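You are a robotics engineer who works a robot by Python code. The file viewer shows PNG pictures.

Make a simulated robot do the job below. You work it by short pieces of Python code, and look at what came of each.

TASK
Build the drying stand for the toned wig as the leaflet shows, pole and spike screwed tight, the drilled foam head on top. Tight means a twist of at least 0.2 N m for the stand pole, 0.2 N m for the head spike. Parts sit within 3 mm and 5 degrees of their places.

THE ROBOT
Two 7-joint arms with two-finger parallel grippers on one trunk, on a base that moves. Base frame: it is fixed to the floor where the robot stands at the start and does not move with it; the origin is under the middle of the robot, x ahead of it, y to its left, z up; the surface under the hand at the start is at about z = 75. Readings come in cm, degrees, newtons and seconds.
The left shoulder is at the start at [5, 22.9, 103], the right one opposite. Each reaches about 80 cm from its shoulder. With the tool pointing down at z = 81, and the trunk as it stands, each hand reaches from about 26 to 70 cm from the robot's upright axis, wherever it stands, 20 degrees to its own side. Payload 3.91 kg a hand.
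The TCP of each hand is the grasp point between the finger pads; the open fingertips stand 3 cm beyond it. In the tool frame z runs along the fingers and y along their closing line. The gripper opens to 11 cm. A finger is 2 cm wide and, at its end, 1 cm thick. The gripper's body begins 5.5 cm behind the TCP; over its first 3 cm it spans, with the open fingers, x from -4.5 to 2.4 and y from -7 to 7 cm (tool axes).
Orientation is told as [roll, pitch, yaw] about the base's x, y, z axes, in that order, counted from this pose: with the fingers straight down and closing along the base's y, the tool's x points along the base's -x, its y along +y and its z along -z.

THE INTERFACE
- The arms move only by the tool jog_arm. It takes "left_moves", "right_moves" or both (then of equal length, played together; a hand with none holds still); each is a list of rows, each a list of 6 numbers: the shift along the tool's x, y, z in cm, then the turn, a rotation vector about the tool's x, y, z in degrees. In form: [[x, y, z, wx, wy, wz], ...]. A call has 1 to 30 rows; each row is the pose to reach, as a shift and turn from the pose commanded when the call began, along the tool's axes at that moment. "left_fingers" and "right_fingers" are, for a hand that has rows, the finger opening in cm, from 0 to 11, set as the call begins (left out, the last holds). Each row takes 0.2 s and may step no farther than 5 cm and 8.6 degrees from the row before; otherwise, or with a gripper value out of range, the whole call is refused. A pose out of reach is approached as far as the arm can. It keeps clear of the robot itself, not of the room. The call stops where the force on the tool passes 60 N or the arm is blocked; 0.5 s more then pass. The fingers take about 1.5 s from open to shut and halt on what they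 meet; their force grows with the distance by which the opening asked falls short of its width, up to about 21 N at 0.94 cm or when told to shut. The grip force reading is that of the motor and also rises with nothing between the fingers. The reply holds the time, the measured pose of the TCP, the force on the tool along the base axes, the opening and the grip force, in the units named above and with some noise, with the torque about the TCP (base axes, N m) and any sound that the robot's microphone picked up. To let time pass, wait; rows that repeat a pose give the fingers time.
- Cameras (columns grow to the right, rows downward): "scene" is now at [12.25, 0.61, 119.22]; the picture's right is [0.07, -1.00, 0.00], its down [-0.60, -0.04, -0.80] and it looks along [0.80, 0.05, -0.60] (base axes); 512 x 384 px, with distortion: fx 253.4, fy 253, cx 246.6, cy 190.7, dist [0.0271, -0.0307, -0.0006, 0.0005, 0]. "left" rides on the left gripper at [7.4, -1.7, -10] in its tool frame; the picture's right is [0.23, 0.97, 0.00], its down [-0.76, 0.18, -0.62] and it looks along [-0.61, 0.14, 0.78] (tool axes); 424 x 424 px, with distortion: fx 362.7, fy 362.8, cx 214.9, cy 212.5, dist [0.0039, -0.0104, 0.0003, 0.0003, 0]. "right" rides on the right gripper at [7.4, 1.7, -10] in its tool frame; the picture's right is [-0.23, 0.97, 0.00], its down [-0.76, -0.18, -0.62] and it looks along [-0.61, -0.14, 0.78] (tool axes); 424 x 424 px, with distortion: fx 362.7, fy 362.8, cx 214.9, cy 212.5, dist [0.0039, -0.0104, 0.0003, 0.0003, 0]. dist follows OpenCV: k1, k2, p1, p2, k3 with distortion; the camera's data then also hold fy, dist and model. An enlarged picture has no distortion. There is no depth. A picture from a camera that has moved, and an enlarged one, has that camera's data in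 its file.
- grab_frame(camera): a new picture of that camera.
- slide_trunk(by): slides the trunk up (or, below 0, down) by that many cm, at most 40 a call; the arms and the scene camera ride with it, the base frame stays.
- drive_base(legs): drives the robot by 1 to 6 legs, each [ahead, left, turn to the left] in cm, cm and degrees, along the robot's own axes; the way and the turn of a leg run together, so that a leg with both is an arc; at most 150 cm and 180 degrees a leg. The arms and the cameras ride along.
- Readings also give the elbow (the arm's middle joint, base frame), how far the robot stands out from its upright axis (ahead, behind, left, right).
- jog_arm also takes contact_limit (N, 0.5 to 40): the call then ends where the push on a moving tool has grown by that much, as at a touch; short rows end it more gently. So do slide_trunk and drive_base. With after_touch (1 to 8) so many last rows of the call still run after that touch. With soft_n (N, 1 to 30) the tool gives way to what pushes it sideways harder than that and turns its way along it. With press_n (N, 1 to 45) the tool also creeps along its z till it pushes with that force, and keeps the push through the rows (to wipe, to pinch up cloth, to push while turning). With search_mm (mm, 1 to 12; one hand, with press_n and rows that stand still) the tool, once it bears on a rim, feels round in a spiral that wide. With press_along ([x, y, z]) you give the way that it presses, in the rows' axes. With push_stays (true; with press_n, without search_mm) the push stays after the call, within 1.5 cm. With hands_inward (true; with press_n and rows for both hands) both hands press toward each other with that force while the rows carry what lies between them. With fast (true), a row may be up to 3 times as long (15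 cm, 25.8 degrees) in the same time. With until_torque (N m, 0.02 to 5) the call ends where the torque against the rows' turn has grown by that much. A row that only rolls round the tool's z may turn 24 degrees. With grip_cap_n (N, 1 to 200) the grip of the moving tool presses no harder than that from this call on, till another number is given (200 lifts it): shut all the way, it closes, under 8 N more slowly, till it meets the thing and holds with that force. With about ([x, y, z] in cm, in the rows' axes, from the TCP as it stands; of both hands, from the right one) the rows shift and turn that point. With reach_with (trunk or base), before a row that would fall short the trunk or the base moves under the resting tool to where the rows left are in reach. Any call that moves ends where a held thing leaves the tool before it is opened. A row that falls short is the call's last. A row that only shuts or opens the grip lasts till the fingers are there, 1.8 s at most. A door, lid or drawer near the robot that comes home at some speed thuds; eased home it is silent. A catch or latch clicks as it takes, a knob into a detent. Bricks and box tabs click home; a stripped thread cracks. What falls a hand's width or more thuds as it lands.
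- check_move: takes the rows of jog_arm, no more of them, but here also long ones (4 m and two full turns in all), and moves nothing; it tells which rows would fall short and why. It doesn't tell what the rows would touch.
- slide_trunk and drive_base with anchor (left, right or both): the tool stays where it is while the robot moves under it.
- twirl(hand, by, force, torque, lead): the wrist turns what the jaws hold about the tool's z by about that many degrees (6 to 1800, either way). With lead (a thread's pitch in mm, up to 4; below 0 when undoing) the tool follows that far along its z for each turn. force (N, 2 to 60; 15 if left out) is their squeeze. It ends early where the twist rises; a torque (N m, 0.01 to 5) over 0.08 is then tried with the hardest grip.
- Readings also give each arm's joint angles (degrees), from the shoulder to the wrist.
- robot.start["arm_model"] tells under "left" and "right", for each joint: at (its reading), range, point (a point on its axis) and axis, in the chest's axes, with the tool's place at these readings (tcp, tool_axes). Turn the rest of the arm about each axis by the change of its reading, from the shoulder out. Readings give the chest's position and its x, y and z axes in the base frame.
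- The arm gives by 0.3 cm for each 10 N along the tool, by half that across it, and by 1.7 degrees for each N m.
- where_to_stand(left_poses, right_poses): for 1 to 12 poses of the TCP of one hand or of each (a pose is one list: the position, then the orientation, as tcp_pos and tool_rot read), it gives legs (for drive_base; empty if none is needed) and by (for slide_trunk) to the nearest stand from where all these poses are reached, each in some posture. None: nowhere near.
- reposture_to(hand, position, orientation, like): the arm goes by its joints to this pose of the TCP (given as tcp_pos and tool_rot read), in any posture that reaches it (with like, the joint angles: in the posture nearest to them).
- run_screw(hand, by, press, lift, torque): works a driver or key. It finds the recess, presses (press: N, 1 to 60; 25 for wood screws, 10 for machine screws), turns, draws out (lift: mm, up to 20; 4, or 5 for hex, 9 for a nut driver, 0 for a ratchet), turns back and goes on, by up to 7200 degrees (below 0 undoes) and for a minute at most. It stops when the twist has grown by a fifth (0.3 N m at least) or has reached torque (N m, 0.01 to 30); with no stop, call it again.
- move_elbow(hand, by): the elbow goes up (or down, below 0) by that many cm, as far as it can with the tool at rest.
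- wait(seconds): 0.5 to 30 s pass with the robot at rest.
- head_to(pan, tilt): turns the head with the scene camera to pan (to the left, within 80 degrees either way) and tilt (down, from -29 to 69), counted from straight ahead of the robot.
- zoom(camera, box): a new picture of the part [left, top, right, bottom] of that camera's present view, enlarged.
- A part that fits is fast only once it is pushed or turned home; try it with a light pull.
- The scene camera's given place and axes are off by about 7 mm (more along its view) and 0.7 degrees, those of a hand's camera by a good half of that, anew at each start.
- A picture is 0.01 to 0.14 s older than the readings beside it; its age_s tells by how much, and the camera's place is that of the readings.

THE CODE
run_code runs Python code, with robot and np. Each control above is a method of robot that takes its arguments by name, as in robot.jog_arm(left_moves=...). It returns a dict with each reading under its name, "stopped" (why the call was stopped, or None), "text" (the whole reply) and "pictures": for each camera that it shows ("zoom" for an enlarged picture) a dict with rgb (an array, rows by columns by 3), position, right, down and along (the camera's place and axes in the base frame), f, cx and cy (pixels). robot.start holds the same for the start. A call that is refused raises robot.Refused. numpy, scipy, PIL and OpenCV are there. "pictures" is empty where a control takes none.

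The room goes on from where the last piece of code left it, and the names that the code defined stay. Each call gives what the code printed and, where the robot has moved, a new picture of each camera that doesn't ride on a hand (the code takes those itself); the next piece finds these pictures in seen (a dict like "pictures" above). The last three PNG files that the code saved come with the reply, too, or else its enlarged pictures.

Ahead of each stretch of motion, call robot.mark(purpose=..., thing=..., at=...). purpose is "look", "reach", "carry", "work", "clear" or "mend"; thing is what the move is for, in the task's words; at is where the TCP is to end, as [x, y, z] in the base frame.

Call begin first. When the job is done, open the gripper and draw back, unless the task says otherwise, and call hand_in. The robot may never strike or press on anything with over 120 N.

Request:
begin()

```text
The code runs in /workdir/runs/start0.
time_s: 0.0
left_tcp_pos: [39.38, 13.46, 99.51]
left_tool_rot: [0.0, 0.1, 0.0]
left_ft_force: [0.0, 0.3, -0.4]
left_ft_torque: [0.01, -0.04, -0.02]
left_grip_width: 11.0
left_finger_force: 0.0
left_joint angles: [94.2, 35.5, -65.4, 108.4, -77.3, 114.3, -103.5]
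left_elbow: [31.16, 39.36, 105.76]
right_tcp_pos: [50.97, -20.84, 104.03]
right_tool_rot: [0.0, 0.0, 0.0]
right_ft_force: [-0.1, 0.1, -0.3]
right_ft_torque: [0.02, 0.0, 0.0]
right_grip_width: 11.03
right_finger_force: 0.0
right_joint angles: [104.1, 34.5, -74.6, 77.2, -83.1, 115.2, -134.1]
right_elbow: [30.59, -38.66, 110.09]
trunk travel left (down, up): [-25.0, 25.3]
robot x, y, heading: [0.2, 0.36, 0.3]
stands out: [55.8, 29.5, 46.2, 45.8]
chest position: [-0.12, -0.04, 103.11]
chest axes: [[1.0, 0.0, 0.0], [0.0, 1.0, 0.0], [0.0, 0.0, 1.0]]
head pan, tilt: [3.8, 37.0]
at 0 s; pictures: scene
```

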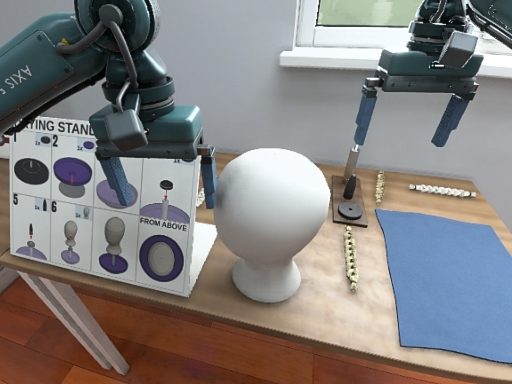

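```python
from PIL import Image
print(robot.start.keys())
def save(p,name):
    Image.fromarray(p['rgb']).save(name)
r=robot.zoom(camera='scene',box=[0,110,220,310]); save(r['pictures']['zoom'],'a.png'); print(r['text'])
r=robot.grab_frame(camera='left'); save(r['pictures']['left'],'b.png'); print(r['text'])
r=robot.grab_frame(camera='right'); save(r['pictures']['right'],'c.png')
print({k:v for k,v in r['pictures']['right'].items() if k!='rgb'})
print(robot.start['arm_model'])
```

```text
dict_keys(['stopped', 'text', 'time_s', 'left_tcp_pos', 'left_tool_rot', 'left_ft_force', 'left_ft_torque', 'left_grip_width', 'left_finger_force', 'left_joint angles', 'left_elbow', 'right_tcp_pos', 'right_tool_rot', 'right_ft_force', 'right_ft_torque', 'right_grip_width', 'right_finger_force', 'right_joint angles', 'right_elbow', 'trunk travel left (down, up)', 'robot x, y, heading', 'stands out', 'chest position', 'chest axes', 'head pan, tilt', 'pictures', 'arm_model'])
1.90 times; it has an f, cx and cy of its own
taken
{'position': array([ 43.46, -19.27, 114.21]), 'right': array([0.228 , 0.9736, 0.001 ]), 'down': array([ 0.7623, -0.1792,  0.6219]), 'along': array([ 0.6057, -0.141 , -0.783 ]), 'f': 362.7, 'cx': 214.9, 'cy': 212.5, 'fy': 362.8, 'dist': array([ 0.0039, -0.0104,  0.0003,  0.0003,  0.    ]), 'model': 'radial', 'age_s': 0.041}
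{'left': {'at': [94.24, 35.47, -65.4, 108.45, -77.28, 114.31, -103.5], 'range': [[-66.0, 170.0], [-23.0, 147.0], [-147.0, 147.0], [2.0, 144.0], [-164.0, 164.0], [-115.0, 115.0], [-172.0, 172.0]], 'point': [[5.0, 16.46, 0.0], [5.0, 22.9, 0.0], [12.55, 28.3, 0.56], [31.17, 39.41, 2.77], [35.07, 31.53, 7.13], [39.41, 13.46, 15.53], [39.41, 13.46, 10.03]], 'axis': [[0.0, -1.0, 0.0], [-0.0739, 0.0, 0.9973], [-0.8122, -0.5803, -0.0602], [0.3081, -0.3391, -0.8889], [-0.2129, 0.8861, -0.4118], [0.9723, 0.2337, 0.0001], [-0.0002, 0.0001, 1.0]], 'slides': [False, False, False, False, False, False, False], 'tcp': [39.41, 13.46, -3.47], 'tool_axes': [[-1.0, -0.0003, -0.0002], [-0.0003, 1.0, -0.0001], [0.0002, -0.0001, -1.0]]}, 'right': {'at': [104.06, 34.46, -74.58, 77.2, -83.1, 115.16, -134.12], 'range': [[-66.0, 170.0], [-23.0, 147.0], [-147.0, 147.0], [2.0, 144.0], [-164.0, 164.0], [-115.0, 115.0], [-172.0, 172.0]], 'point': [[5.0, -16.46, 0.0], [5.0, -22.9, 0.0], [12.44, -28.16, 1.86], [30.72, -38.85, 6.99], [38.13, -34.07, 11.29], [50.98, -20.82, 19.96], [50.98, -20.82, 14.46]], 'axis': [[0.0, -1.0, 0.0], [0.2429, 0.0, -0.9701], [0.7998, -0.5659, 0.2003], [-0.3801, -0.2193, 0.8986], [0.6302, 0.6497, 0.4251], [-0.7178, 0.6962, -0.0001], [0.0, -0.0001, -1.0]], 'slides': [False, False, False, False, False, False, False], 'tcp': [50.98, -20.82, 0.96], 'tool_axes': [[-1.0, 0.0001, 0.0], [0.0001, 1.0, -0.0001], [0.0, -0.0001, -1.0]]}}
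at 0 s; pictures: a.png, b.png, c.png
```

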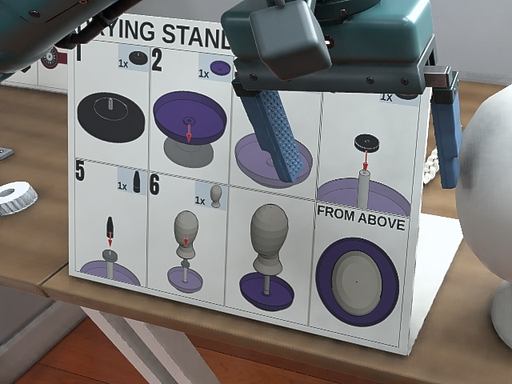

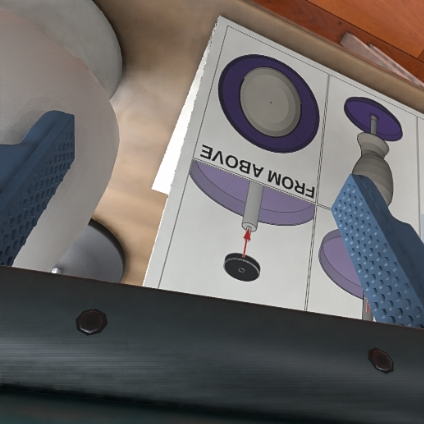

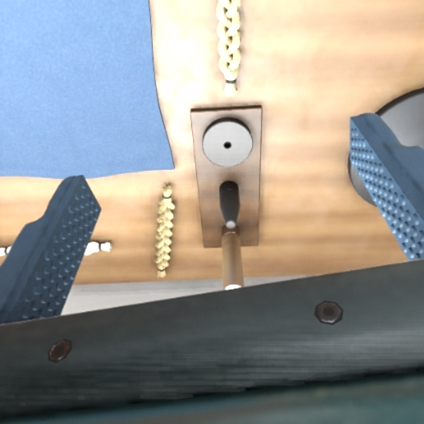

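```python
r=robot.zoom(camera='scene',box=[310,130,410,240]); save(r['pictures']['zoom'],'a.png'); print(r['text'])
r=robot.zoom(camera='scene',box=[0,120,110,210]); save(r['pictures']['zoom'],'b.png'); print(r['text'])
r=robot.zoom(camera='scene',box=[0,190,110,280]); save(r['pictures']['zoom'],'c.png'); print(r['text'])
print({k:v for k,v in robot.start['pictures']['scene'].items() if k!='rgb'})
print({k:v for k,v in r['pictures']['zoom'].items() if k!='rgb'})
```

```text
3.50 times; it has an f, cx and cy of its own
4.24 times; it has an f, cx and cy of its own
4.22 times; it has an f, cx and cy of its own
{'position': array([ 12.25,   0.61, 119.22]), 'right': array([ 0.0658, -0.9978,  0.    ]), 'down': array([-0.6005, -0.0396, -0.7986]), 'along': array([ 0.7969,  0.0525, -0.6018]), 'f': 253.4, 'cx': 246.6, 'cy': 190.7, 'fy': 253.0, 'dist': array([ 0.0271, -0.0307, -0.0006,  0.0005,  0.    ]), 'model': 'radial', 'age_s': 0.024}
{'position': array([ 12.25,   0.61, 119.22]), 'right': array([ 0.0658, -0.9978,  0.    ]), 'down': array([-0.6005, -0.0396, -0.7986]), 'along': array([ 0.7969,  0.0525, -0.6018]), 'f': 1069.5, 'cx': 1067.8, 'cy': 2.5, 'age_s': 0.024}
at 0 s; pictures: a.png, b.png, c.png
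```

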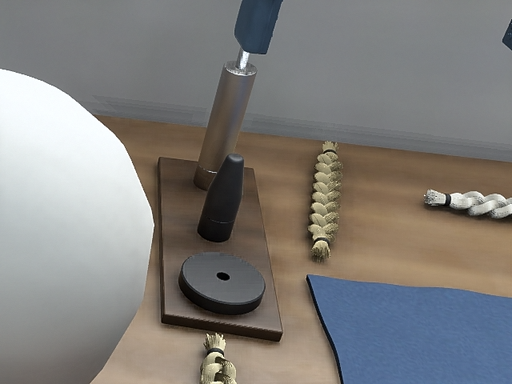

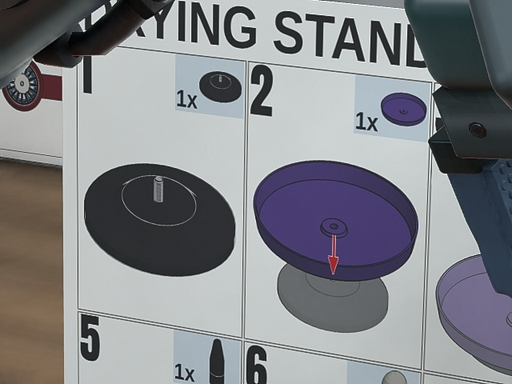

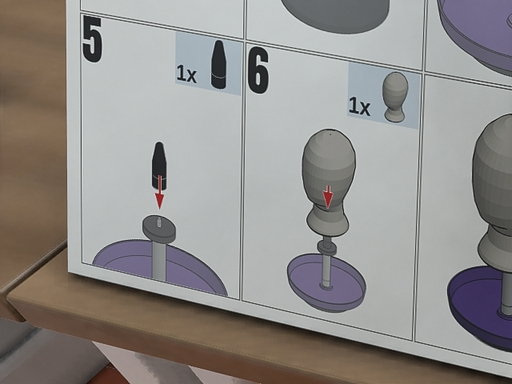

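```python
import cv2
from scipy.spatial.transform import Rotation as Rot
def ray(p,u,v):
    if 'dist' in p and p.get('dist') is not None:
        K=np.array([[p['f'],0,p['cx']],[0,p.get('fy',p['f']),p['cy']],[0,0,1]])
        x,y=cv2.undistortPoints(np.array([[[u,v]]],float),K,np.array(p['dist'],float))[0,0]
    else:
        x=(u-p['cx'])/p['f']; y=(v-p['cy'])/p.get('fy',p['f'])
    d=np.array(p['along'])+x*np.array(p['right'])+y*np.array(p['down'])
    return np.array(p['position'],float),d/np.linalg.norm(d)
def onz(p,u,v,z):
    o,d=ray(p,u,v); return o+d*(z-o[2])/d[2]
def proj(p,P):
    P=np.atleast_2d(np.array(P,float))-np.array(p['position'])
    X=np.stack([P@np.array(p['right']),P@np.array(p['down']),P@np.array(p['along'])],1)
    x=X[:,0]/X[:,2]; y=X[:,1]/X[:,2]
    if 'dist' in p and p.get('dist') is not None:
        k1,k2,p1,p2,k3=p['dist']; r2=x*x+y*y; g=1+k1*r2+k2*r2*r2+k3*r2**3
        x,y=x*g+2*p1*x*y+p2*(r2+2*x*x), y*g+p1*(r2+2*y*y)+2*p2*x*y
    return np.stack([p['f']*x+p['cx'],p.get('fy',p['f'])*y+p['cy']],1)
def tri(obs):
    A=np.zeros((3,3));b=np.zeros(3)
    for p,u,v in obs:
        o,d=ray(p,u,v); M=np.eye(3)-np.outer(d,d); A+=M; b+=M@o
    X=np.linalg.solve(A,b)
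    return X,[float(np.linalg.norm(np.cross(X-ray(p,u,v)[0],ray(p,u,v)[1]))) for p,u,v in obs]
np.set_printoptions(precision=2,suppress=True)
S0=robot.start['pictures']['scene']
R0=robot.grab_frame(camera='right')['pictures']['right']
L0=robot.grab_frame(camera='left')['pictures']['left']
Z0=robot.zoom(camera='scene',box=[310,130,410,240])['pictures']['zoom']
print('disc',tri([(Z0,223,276),(R0,227,145)]))
print('spike tip',tri([(Z0,235,158),(R0,231,224)]))
print('head base',onz(S0,266,277,75),onz(S0,232,275,75),onz(S0,301,278,75))
print('leaflet',onz(S0,189,297,75),onz(S0,11,256,75),onz(S0,217,226,75))
print('table edge',onz(S0,200,312,75),onz(S0,500,375,75),onz(S0,470,176,75))
for h in ['left','right']:
    pass
```

```text
disc (array([ 63.31, -22.59,  76.15]), [0.17560430096957094, 0.17560430096957302])
spike tip (array([ 70.17, -23.77,  82.14]), [0.21503788133271273, 0.21503788133271753])
head base [42.5  -1.27 75.  ] [42.5   5.54 75.  ] [42.74 -8.19 75.  ]
leaflet [37.31 12.98 75.  ] [43.94 53.8  75.  ] [55.99 10.75 75.  ]
table edge [34.65 10.34 75.  ] [ 27.23 -36.55  75.  ] [ 82.98 -64.73  75.  ]
at 0 s; pictures: 010_zoom.png
```

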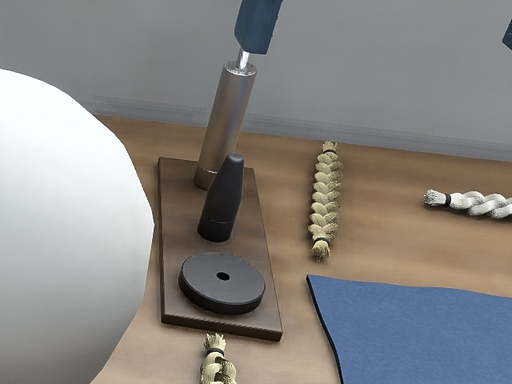

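```python
robot.mark(purpose='look',thing='parts of the drying stand',at=[39.4,13.5,121.5])
r=robot.slide_trunk(by=22); print(r['text'])
r=robot.head_to(pan=3.8,tilt=48); print(r['text'])
```

```text
time_s: 3.3
left_tcp_pos: [39.33, 13.55, 121.49]
left_tool_rot: [0.0, 0.1, 0.0]
left_ft_force: [-0.2, 0.5, -0.2]
left_ft_torque: [0.0, 0.04, -0.02]
left_grip_width: 11.0
left_finger_force: 0.1
left_joint angles: [93.9, 35.5, -65.3, 108.6, -77.5, 114.3, -103.4]
left_elbow: [31.31, 39.47, 127.43]
right_tcp_pos: [50.92, -20.92, 125.95]
right_tool_rot: [0.0, 0.0, 0.0]
right_ft_force: [-0.3, -0.6, 0.2]
right_ft_torque: [-0.05, -0.02, 0.03]
right_grip_width: 11.03
right_finger_force: 0.0
right_joint angles: [103.5, 34.5, -74.1, 77.4, -83.5, 115.3, -134.0]
right_elbow: [30.85, -38.78, 132.1]
trunk travel left (down, up): [-47.0, 3.3]
robot x, y, heading: [0.2, 0.36, 0.3]
stands out: [55.8, 29.5, 46.2, 45.9]
chest position: [-0.09, 0.02, 125.21]
chest axes: [[1.0, 0.0, 0.0], [0.0, 1.0, 0.0], [0.0, 0.0, 1.0]]
head pan, tilt: [3.8, 37.0]
time_s: 4.4
left_tcp_pos: [39.32, 13.54, 121.53]
left_tool_rot: [0.0, 0.1, 0.0]
left_ft_force: [0.2, 0.2, -0.7]
left_ft_torque: [0.0, -0.02, -0.01]
left_grip_width: 11.0
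left_finger_force: 0.0
left_joint angles: [93.9, 35.4, -65.2, 108.6, -77.5, 114.4, -103.4]
left_elbow: [31.29, 39.2, 127.85]
right_tcp_pos: [50.94, -20.82, 126.0]
right_tool_rot: [0.0, 0.0, 0.0]
right_ft_force: [-0.7, 0.6, -0.4]
right_ft_torque: [0.02, -0.01, 0.0]
right_grip_width: 11.03
right_finger_force: 0.1
right_joint angles: [103.6, 34.4, -74.1, 77.3, -83.5, 115.3, -134.0]
right_elbow: [30.9, -38.88, 131.83]
trunk travel left (down, up): [-47.0, 3.3]
robot x, y, heading: [0.2, 0.36, 0.3]
stands out: [55.8, 29.5, 46.2, 45.9]
chest position: [-0.09, 0.02, 125.21]
chest axes: [[1.0, 0.0, 0.0], [0.0, 1.0, 0.0], [0.0, 0.0, 1.0]]
head pan, tilt: [3.8, 48.0]
at 4 s; pictures: scene
```

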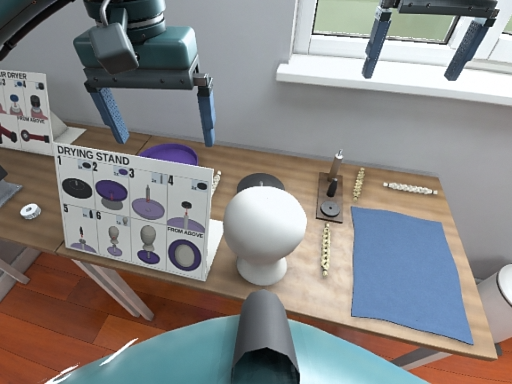

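```python
S1=seen['scene']
r=robot.zoom(camera='scene',box=[50,135,220,285]); save(r['pictures']['zoom'],'a.png')
r=robot.zoom(camera='scene',box=[125,145,215,235]); save(r['pictures']['zoom'],'b.png')
r=robot.zoom(camera='scene',box=[130,125,370,295]); save(r['pictures']['zoom'],'c.png'); Z1=r['pictures']['zoom']
```

```text
at 4 s; pictures: a.png, b.png, c.png
```

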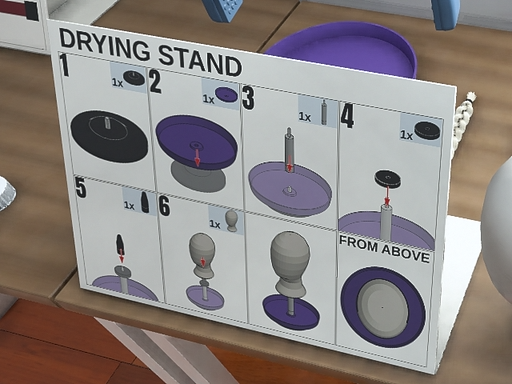

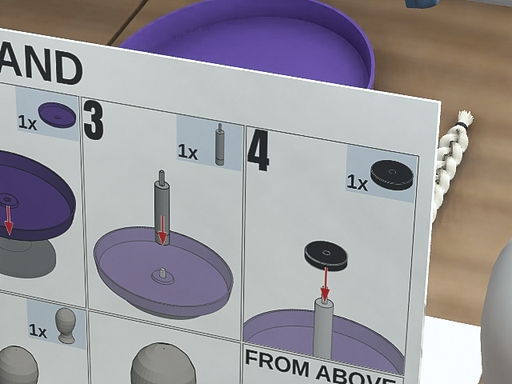

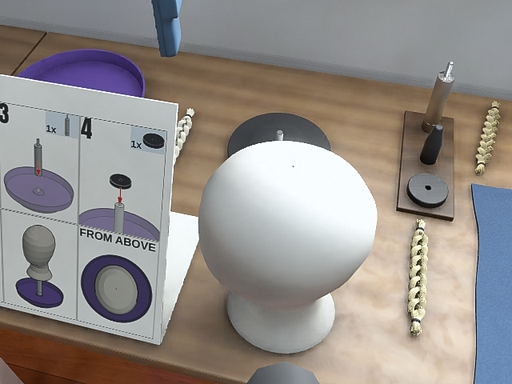

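```python
R1=robot.grab_frame(camera='right')['pictures']['right']
L1=robot.grab_frame(camera='left')['pictures']['left']
save(L1,'a.png');save(R1,'b.png')
```

```text
at 4 s; pictures: a.png, b.png
```

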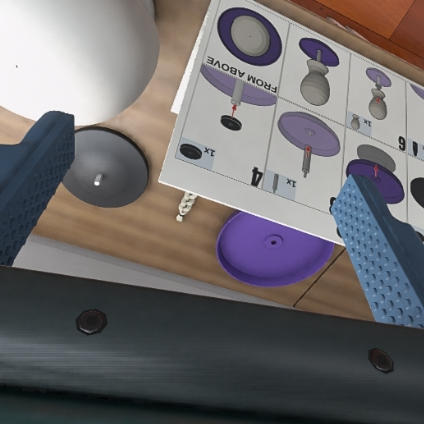

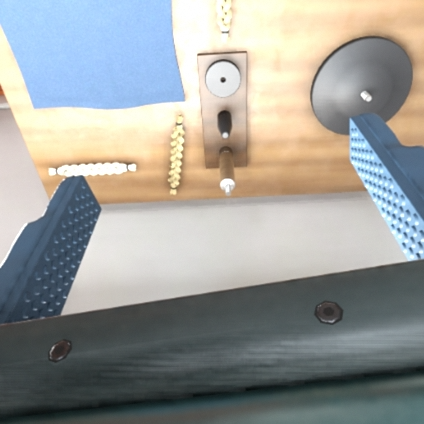

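```python
ZL1t=robot.zoom(camera='left',box=[205,175,345,315])['pictures']['zoom']; save(ZL1t,'a.png')
ZL1f=robot.zoom(camera='left',box=[55,115,160,220])['pictures']['zoom']; save(ZL1f,'b.png')
ZR1f=robot.zoom(camera='right',box=[305,28,420,143])['pictures']['zoom']; save(ZR1f,'c.png')
print(ZL1t['rgb'].shape)
```

```text
(424, 424, 3)
at 4 s; pictures: a.png, b.png, c.png
```

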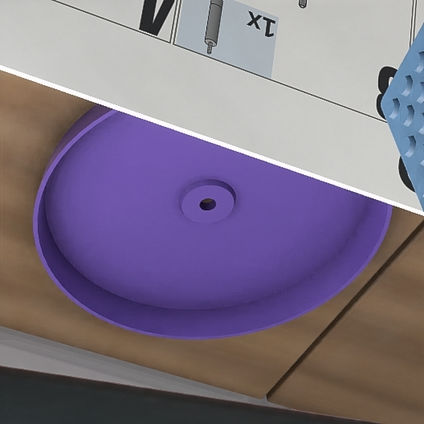

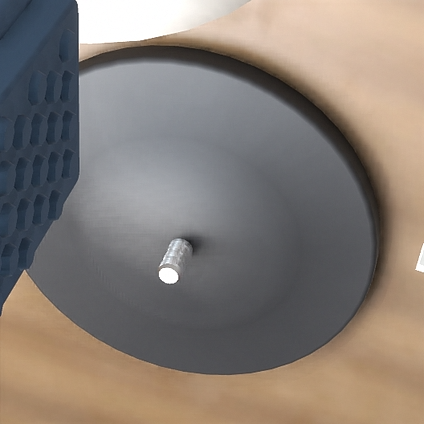

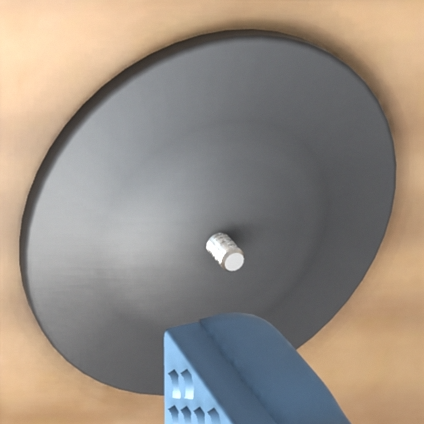

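```python
ZR1r=robot.zoom(camera='right',box=[150,45,305,200])['pictures']['zoom']; save(ZR1r,'a.png')
ZS1r=robot.zoom(camera='scene',box=[280,143,392,227])['pictures']['zoom']; save(ZS1r,'b.png')
ZS1l=robot.zoom(camera='scene',box=[120,210,216,282])['pictures']['zoom']; save(ZS1l,'c.png')
```

```text
at 4 s; pictures: a.png, b.png, c.png
```

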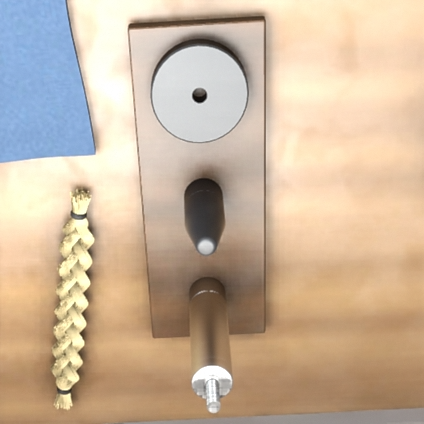

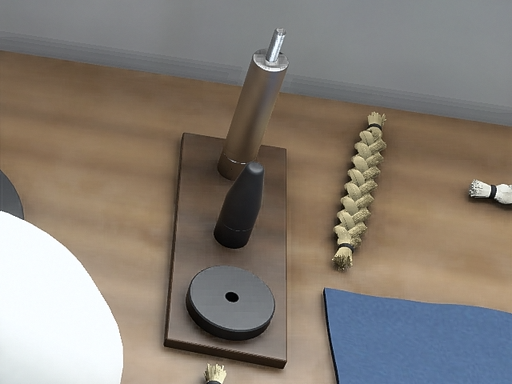

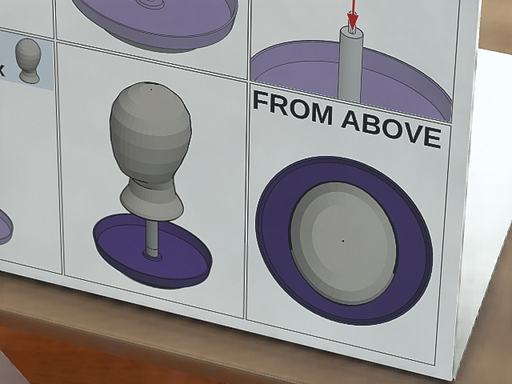

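```python
print('stud tip',tri([(ZL1f,168.5,275),(ZR1f,233.5,261.5),(Z1,280,132)]))
print('stud tip LR',tri([(ZL1f,168.5,275),(ZR1f,233.5,261.5)]))
print('stud base LR',tri([(ZL1f,181,246),(ZR1f,217,244)]))
print('disc',tri([(ZR1r,199.5,95),(ZS1r,232,297),(Z0,223,276),(R0,227,145)]))
print('spike tip',tri([(ZR1r,206,246),(ZS1r,256,166),(Z0,235,158),(R0,231,224)]))
print('pole tip',tri([(ZR1r,213,408),(ZS1r,280,31)]))
print('pole shoulder',tri([(ZR1r,212,380),(ZS1r,271,61),(Z0,240,68)]))
print('head dot',tri([(L1,16,66),(Z1,293,166)]))
def fitcirc(p,pts,z):
    P=np.array([onz(p,u,v,z)[:2] for u,v in pts])
    A=np.c_[2*P,np.ones(len(P))]; s=np.linalg.lstsq(A,(P**2).sum(1),rcond=None)[0]
    r=np.sqrt(s[2]+s[0]**2+s[1]**2)
    return s[:2],r,np.linalg.norm(P-s[:2],axis=1)-r
for z in [75,75.5,76]:
    print('foot R',z,fitcirc(ZR1f,[(20,260),(60,140),(240,31),(395,175),(340,310),(130,392),(50,345)],z))
    print('foot L',z,fitcirc(ZL1f,[(160,46),(300,95),(379,240),(330,335),(220,375),(100,340)],z))
for z in [76,77,78]:
    print('tray L',z,fitcirc(ZL1t,[(34,215),(60,145),(100,117),(70,292),(200,339),(320,295),(391,210)],z), onz(ZL1t,207.5,204,z))
    print('tray S',z,fitcirc(Z1,[(23,76),(50,58),(95,49),(130,61),(145,83)],z))
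```

```text
stud tip (array([70.48, -0.31, 79.24]), [0.567674265345164, 0.1781117064832542, 0.552993235448848])
stud tip LR (array([70.25, -0.31, 80.13]), [0.2306096752625846, 0.23060967526256781])
stud base LR (array([70.28, -0.33, 77.92]), [0.1927565044624547, 0.19275650446248815])
disc (array([ 63.06, -22.54,  76.23]), [0.18058712442800143, 0.368016387464059, 0.11487128308733964, 0.30828257996842906])
spike tip (array([ 69.77, -23.71,  82.36]), [0.1366334342112699, 0.3106629791365183, 0.12705284885272233, 0.3356659273929475])
pole tip (array([ 77.06, -25.06,  88.32]), [0.21318819204945094, 0.21318819204945896])
pole shoulder (array([ 76.4 , -24.92,  86.29]), [0.231142192005496, 0.26750251128926783, 0.07377353170090993])
head dot (array([ 44.15,  -1.61, 101.67]), [0.3709776719012488, 0.3709776719012437])
foot R 75 (array([70.55, -0.06]), np.float64(8.39801958464668), array([ 0.01, -0.01,  0.03, -0.07,  0.06, -0.01, -0.02]))
foot L 75 (array([71.2 , -0.72]), np.float64(8.654892258151671), array([-0.08,  0.11,  0.01, -0.16,  0.14, -0.03]))
foot R 75.5 (array([70.32, -0.22]), np.float64(8.32930726600211), array([ 0.01, -0.01,  0.03, -0.07,  0.06, -0.01, -0.02]))
foot L 75.5 (array([70.85, -0.61]), np.float64(8.578503094355247), array([-0.08,  0.11,  0.01, -0.15,  0.14, -0.03]))
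foot R 76 (array([70.1 , -0.37]), np.float64(8.260594947358674), array([ 0.01, -0.01,  0.03, -0.07,  0.06, -0.01, -0.02]))
foot L 76 (array([70.51, -0.51]), np.float64(8.502113930558677), array([-0.07,  0.11,  0.01, -0.15,  0.13, -0.03]))
tray L 76 (array([81.76, 36.01]), np.float64(12.377231030902637), array([-0.07,  0.23, -0.14, -0.21,  0.43, -0.47,  0.2 ])) [80.36 35.39 76.  ]
tray S 76 (array([80.79, 35.04]), np.float64(11.435296801963727), array([-0.03, -0.02,  0.17, -0.24,  0.12]))
tray L 77 (array([80.87, 35.57]), np.float64(12.154818972845122), array([-0.06,  0.23, -0.14, -0.2 ,  0.42, -0.46,  0.19])) [79.49 34.96 77.  ]
tray S 77 (array([79.7, 34.5]), np.float64(11.25555306097111), array([-0.03, -0.02,  0.17, -0.24,  0.11]))
tray L 78 (array([79.98, 35.13]), np.float64(11.932406914787766), array([-0.06,  0.23, -0.14, -0.2 ,  0.41, -0.45,  0.19])) [78.62 34.54 78.  ]
tray S 78 (array([78.61, 33.96]), np.float64(11.075809319977834), array([-0.03, -0.02,  0.16, -0.23,  0.11]))
at 4 s; pictures: none, as the robot has not moved
```

```python
ZS1L=robot.zoom(camera='scene',box=[50,135,220,285])['pictures']['zoom']
ZL1L=robot.zoom(camera='left',box=[170,0,380,210])['pictures']['zoom']; save(ZL1L,'a.png')
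# corners of the leaflet in the scene
bl=onz(ZS1L,78,309,75); br=onz(ZS1L,436,372,75)
print(bl,br)
print(tri([(ZS1L,456,86),(L1,159,180)]))
```

```text
[41.69 53.08 75.  ] [37.33 12.97 75.  ]
(array([53.85, 10.83, 99.62]), [0.2888367546215217, 0.2888367546215212])
at 4 s; pictures: a.png
```

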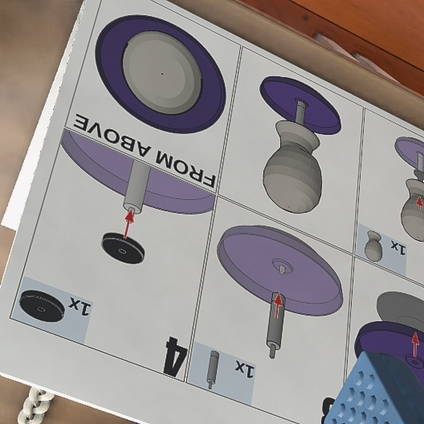

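```python
tr_=np.array([53.85,10.83,99.62])
ex=(br-bl); Wd=np.linalg.norm(ex); ex/=Wd
ey=(br-tr_); ey-=ex*(ey@ex); Ht=np.linalg.norm(ey); ey/=Ht
print(Wd,Ht,ex,ey)
tl=tr_-ex*Wd
def rect(p,x0,x1,y0,y1,s):
    xs=np.arange(x0,x1,1/s); ys=np.arange(y0,y1,1/s)
    X,Y=np.meshgrid(xs,ys); P=tl+X[...,None]*ex+Y[...,None]*ey
    uv=proj(p,P.reshape(-1,3)).reshape(*X.shape,2).astype(np.float32)
    return cv2.remap(p['rgb'],uv[...,0],uv[...,1],cv2.INTER_CUBIC)
Image.fromarray(rect(ZS1L,-1,41,-1,31,24)).save('a.png')
Image.fromarray(rect(ZS1l,19,41,14,31,40)).save('b.png')
Image.fromarray(rect(ZL1L,19,41,1,31,30)).save('c.png')
```

```text
40.344688607291154 29.72622737103298 [-0.11 -0.99  0.  ] [-0.56  0.06 -0.83]
at 4 s; pictures: a.png, b.png, c.png
```

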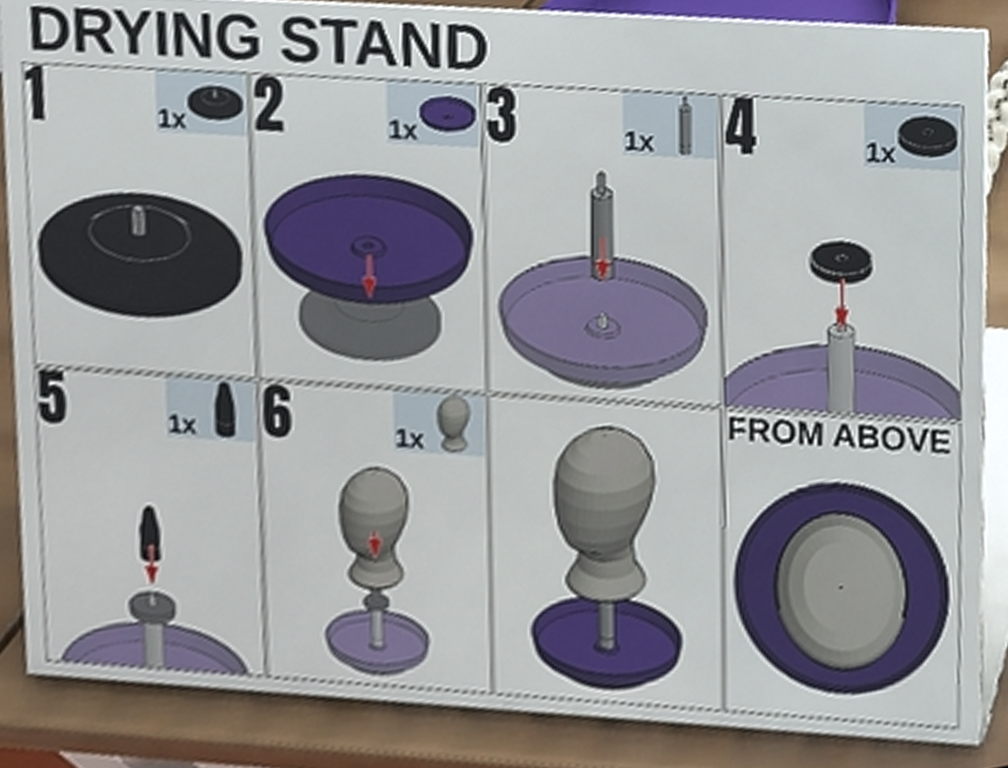

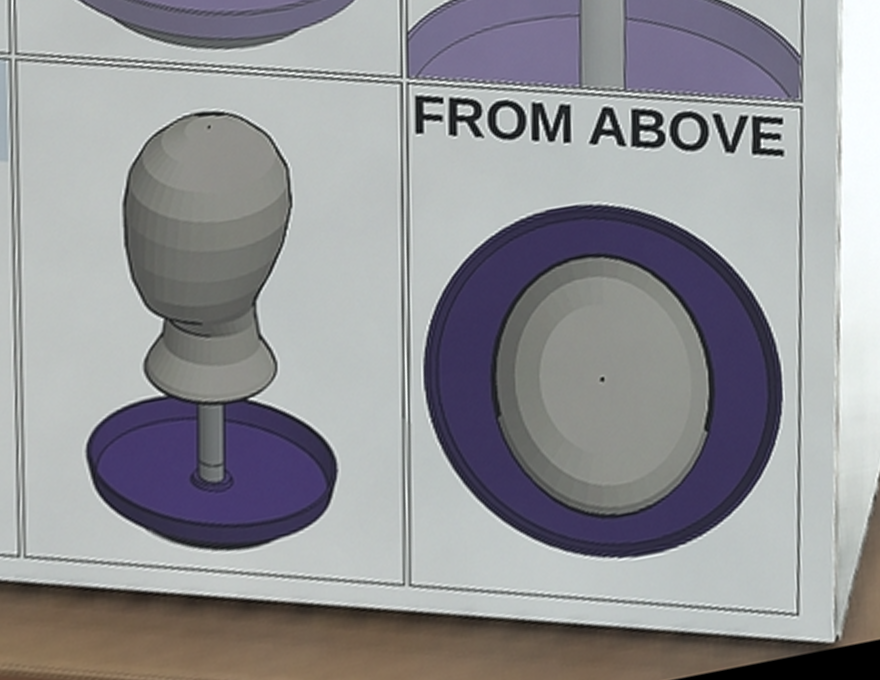

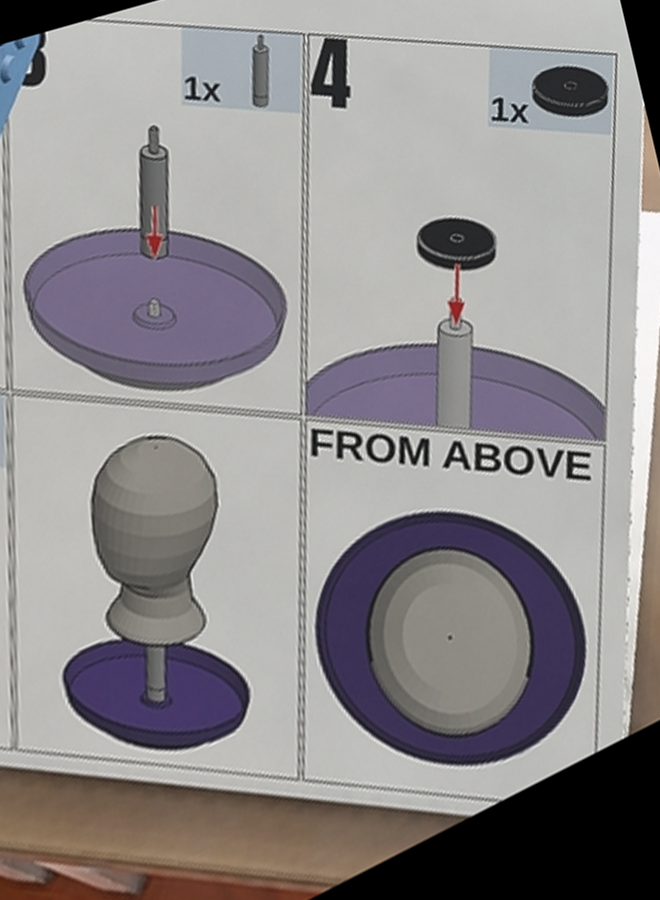

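```python
print('left leg foot',onz(S1,150,320,0),onz(S0,125,374,0))
print('leg2 foot',onz(S1,27,283,0))
print('edge',[onz(S1,u,v,75) for u,v in [(65,253),(240,294),(350,321),(497,355),(447,179),(150,136)]])
print('right leg',onz(S1,400,365,0),onz(S1,445,352,0))
for name,kw in [('tray c',dict(left_poses=[[79.5,35,79,0,0,0]])),('tray rim',dict(left_poses=[[70,30,79,0,0,0]])),('foot',dict(left_poses=[[70.3,0,82,0,0,0]])),('pole',dict(right_poses=[[76.6,-25,86,0,0,0],[70.3,0,86,0,0,0]])),
  ('all',dict(left_poses=[[79.5,35,79,0,0,0],[70.3,0,82,0,0,0]],right_poses=[[76.6,-25,86,0,0,0],[70.3,0,86,0,0,0]]))]:
    r=robot.where_to_stand(**kw); print(name,r['text'])
Zh=robot.zoom(camera='scene',box=[200,175,330,295])['pictures']['zoom']; save(Zh,'a.png')
Image.fromarray(S0['rgb'][130:320,190:350]).resize((800,950),Image.BICUBIC).save('b.png')
Image.fromarray(S1['rgb']).resize((1280,960),Image.BICUBIC).save('c.png')
```

```text
left leg foot [45.49 51.81  0.  ] [45.67 51.36  0.  ]
leg2 foot [ 59.23 126.67   0.  ]
edge [array([42.55, 53.54, 75.  ]), array([34.48,  3.74, 75.  ]), array([ 30.03, -22.4 ,  75.  ]), array([ 24.29, -53.79,  75.  ]), array([ 79.6 , -66.35,  75.  ]), array([97.82, 47.29, 75.  ])]
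right leg [ 34.1  -68.19   0.  ] [ 40.36 -91.37   0.  ]
tray c legs: [[22.5, 22.5, 0.0], [0.0, 0.0, -15.0]]
by: -20.0
tray rim legs: [[15.0, 7.5, 0.0], [0.0, 0.0, -15.0]]
by: -10.0
foot legs: [[15.0, -7.5, 0.0], [0.0, 0.0, -15.0]]
by: -20.0
pole legs: [[15.0, 0.0, 0.0], [0.0, 0.0, 15.0]]
by: -20.0
all legs: None
by: None
at 4 s; pictures: scene, a.png, b.png, c.png
```

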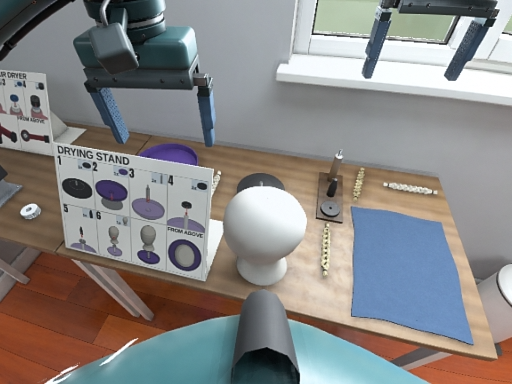

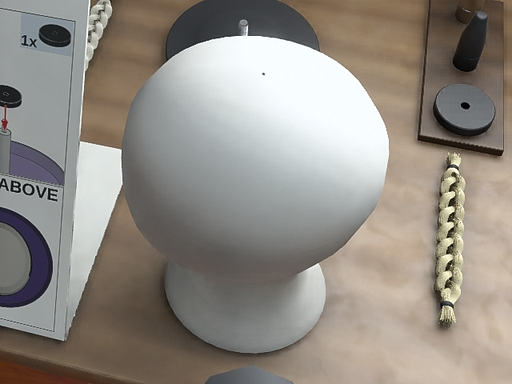

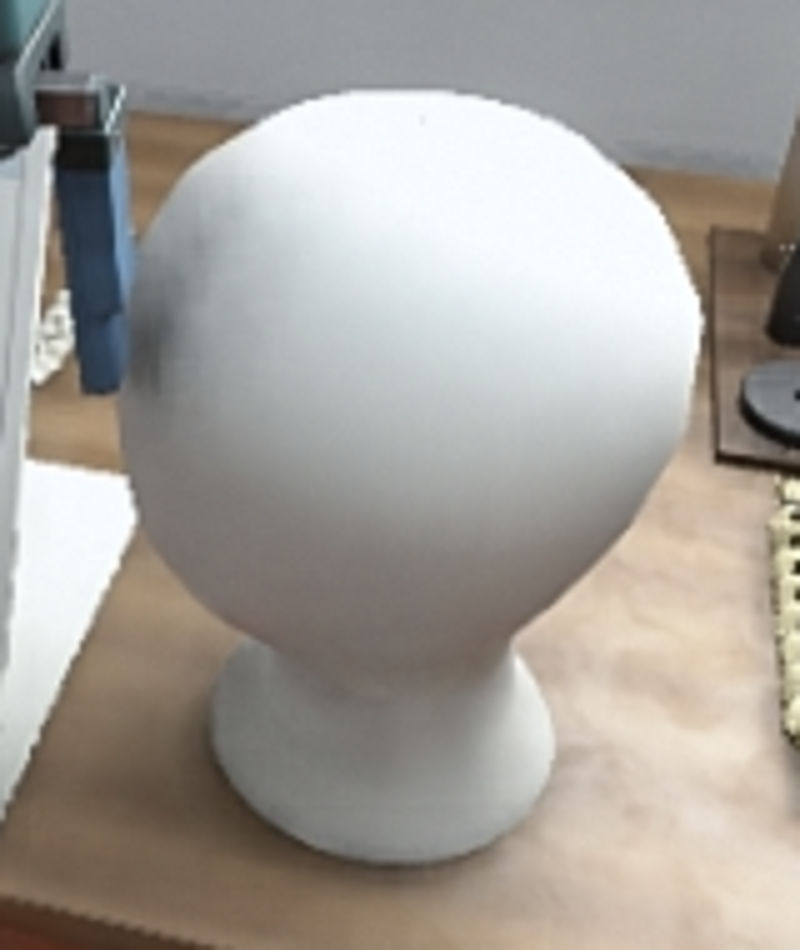

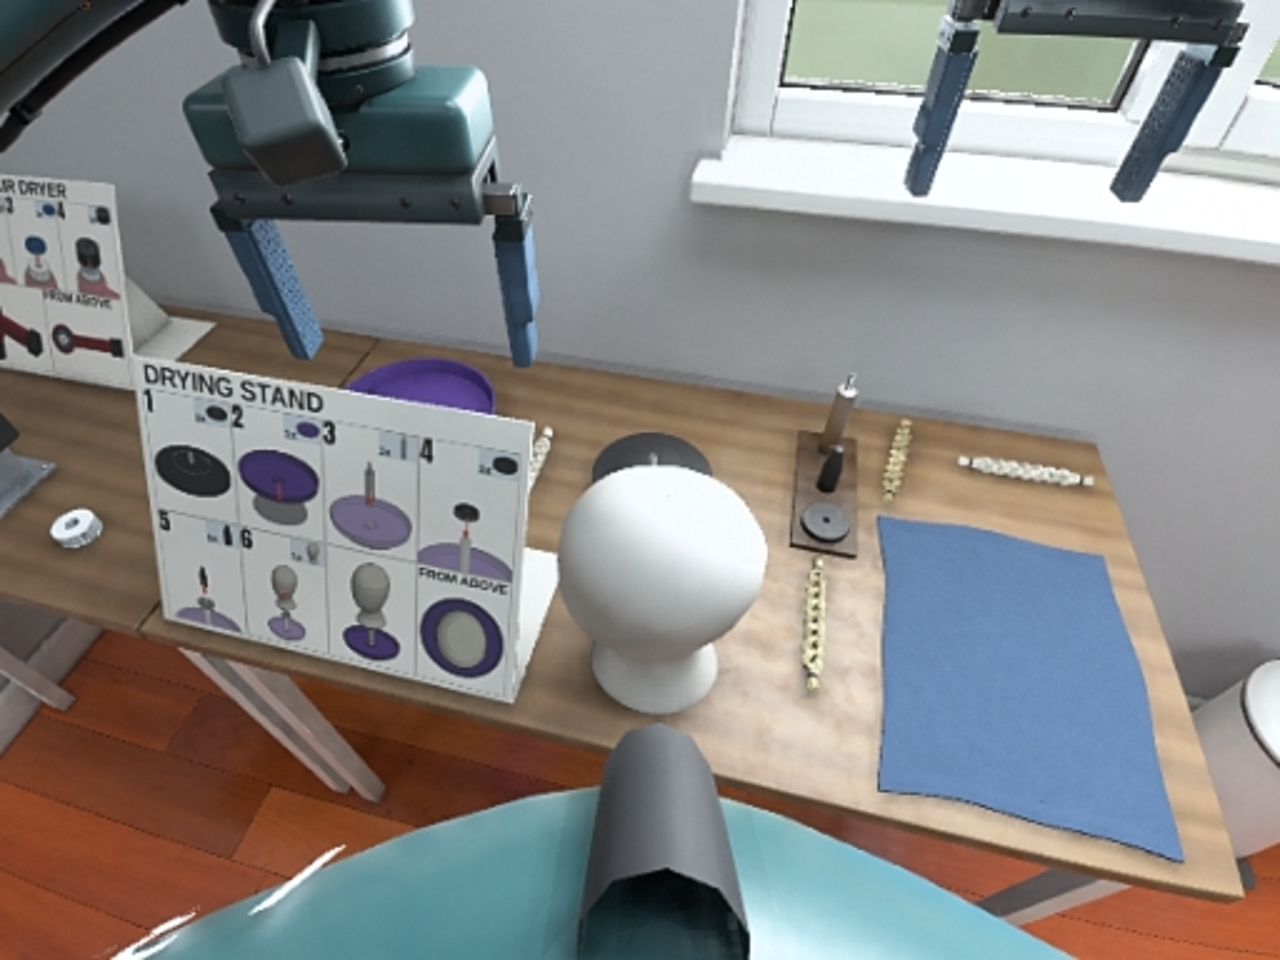

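```python
print('sill corner',tri([(S0,280,65),(S1,276.5,80)]),tri([(S0,281,53),(S1,277,70)]))
n=np.array([0.985,-0.174])
for x in [74,78,82,86,90,100,120]:
    for y in [-25,0]:
        r=robot.where_to_stand(right_poses=[[x,y,86,0,0,0]])
        l=r['legs']
        print(x,y,l,r['by'], None if not l else round(33.3-n@np.array(l[0][:2]),1))
r=robot.check_move(right_moves=[[-10,0,20,0,0,0],[-20,0,30,0,0,0]]); print(r)
```

```text
sill corner (array([ 87.72,  -3.41, 105.02]), [0.005471704146502699, 0.005471704146509045]) (array([ 87.96,  -3.38, 107.84]), [0.06734325209159416, 0.06734325209159024])
74 -25 [[15.0, 0.0, 0.0], [0.0, 0.0, 15.0]] -20.0 18.5
74 0 [[15.0, 15.0, 0.0], [0.0, 0.0, 15.0]] -20.0 21.1
78 -25 [[7.5, -7.5, 0.0], [0.0, 0.0, 60.0]] -20.0 24.6
78 0 [[15.0, 15.0, 0.0], [0.0, 0.0, 30.0]] -20.0 21.1
82 -25 [[7.5, -15.0, 0.0], [0.0, 0.0, 60.0]] -20.0 23.3
82 0 [[15.0, 15.0, 0.0], [0.0, 0.0, 60.0]] -20.0 21.1
86 -25 [[7.5, -15.0, 0.0], [0.0, 0.0, 60.0]] -20.0 23.3
86 0 [[15.0, 15.0, 0.0], [0.0, 0.0, 60.0]] -20.0 21.1
90 -25 [[15.0, -15.0, 0.0], [0.0, 0.0, 90.0]] -40.0 15.9
90 0 [[15.0, 15.0, 0.0], [0.0, 0.0, 60.0]] -20.0 21.1
100 -25 None None None
100 0 None None None
120 -25 None None None
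120 0 None None None
{'stopped': None, 'text': 'right hand would fall short: row 2 (row 2: joint 7 at its end (1 is at the shoulder); short by 7.1 cm and 0.0 degrees; no clear posture reaches the last pose from here; it does with the base 10.0 cm ahead and 0.0 to the left and the trunk moved by -15.0; with reach_with the robot looks for a place from which the rows are in reach)', 'right hand would fall short': 'row 2 (row 2: joint 7 at its end (1 is at the shoulder); short by 7.1 cm and 0.0 degrees; no clear posture reaches the last pose from here; it does with the base 10.0 cm ahead and 0.0 to the left and the trunk moved by -15.0; with reach_with the robot looks for a place from which the rows are in reach)', 'pictures': {}}
at 4 s; pictures: scene
```

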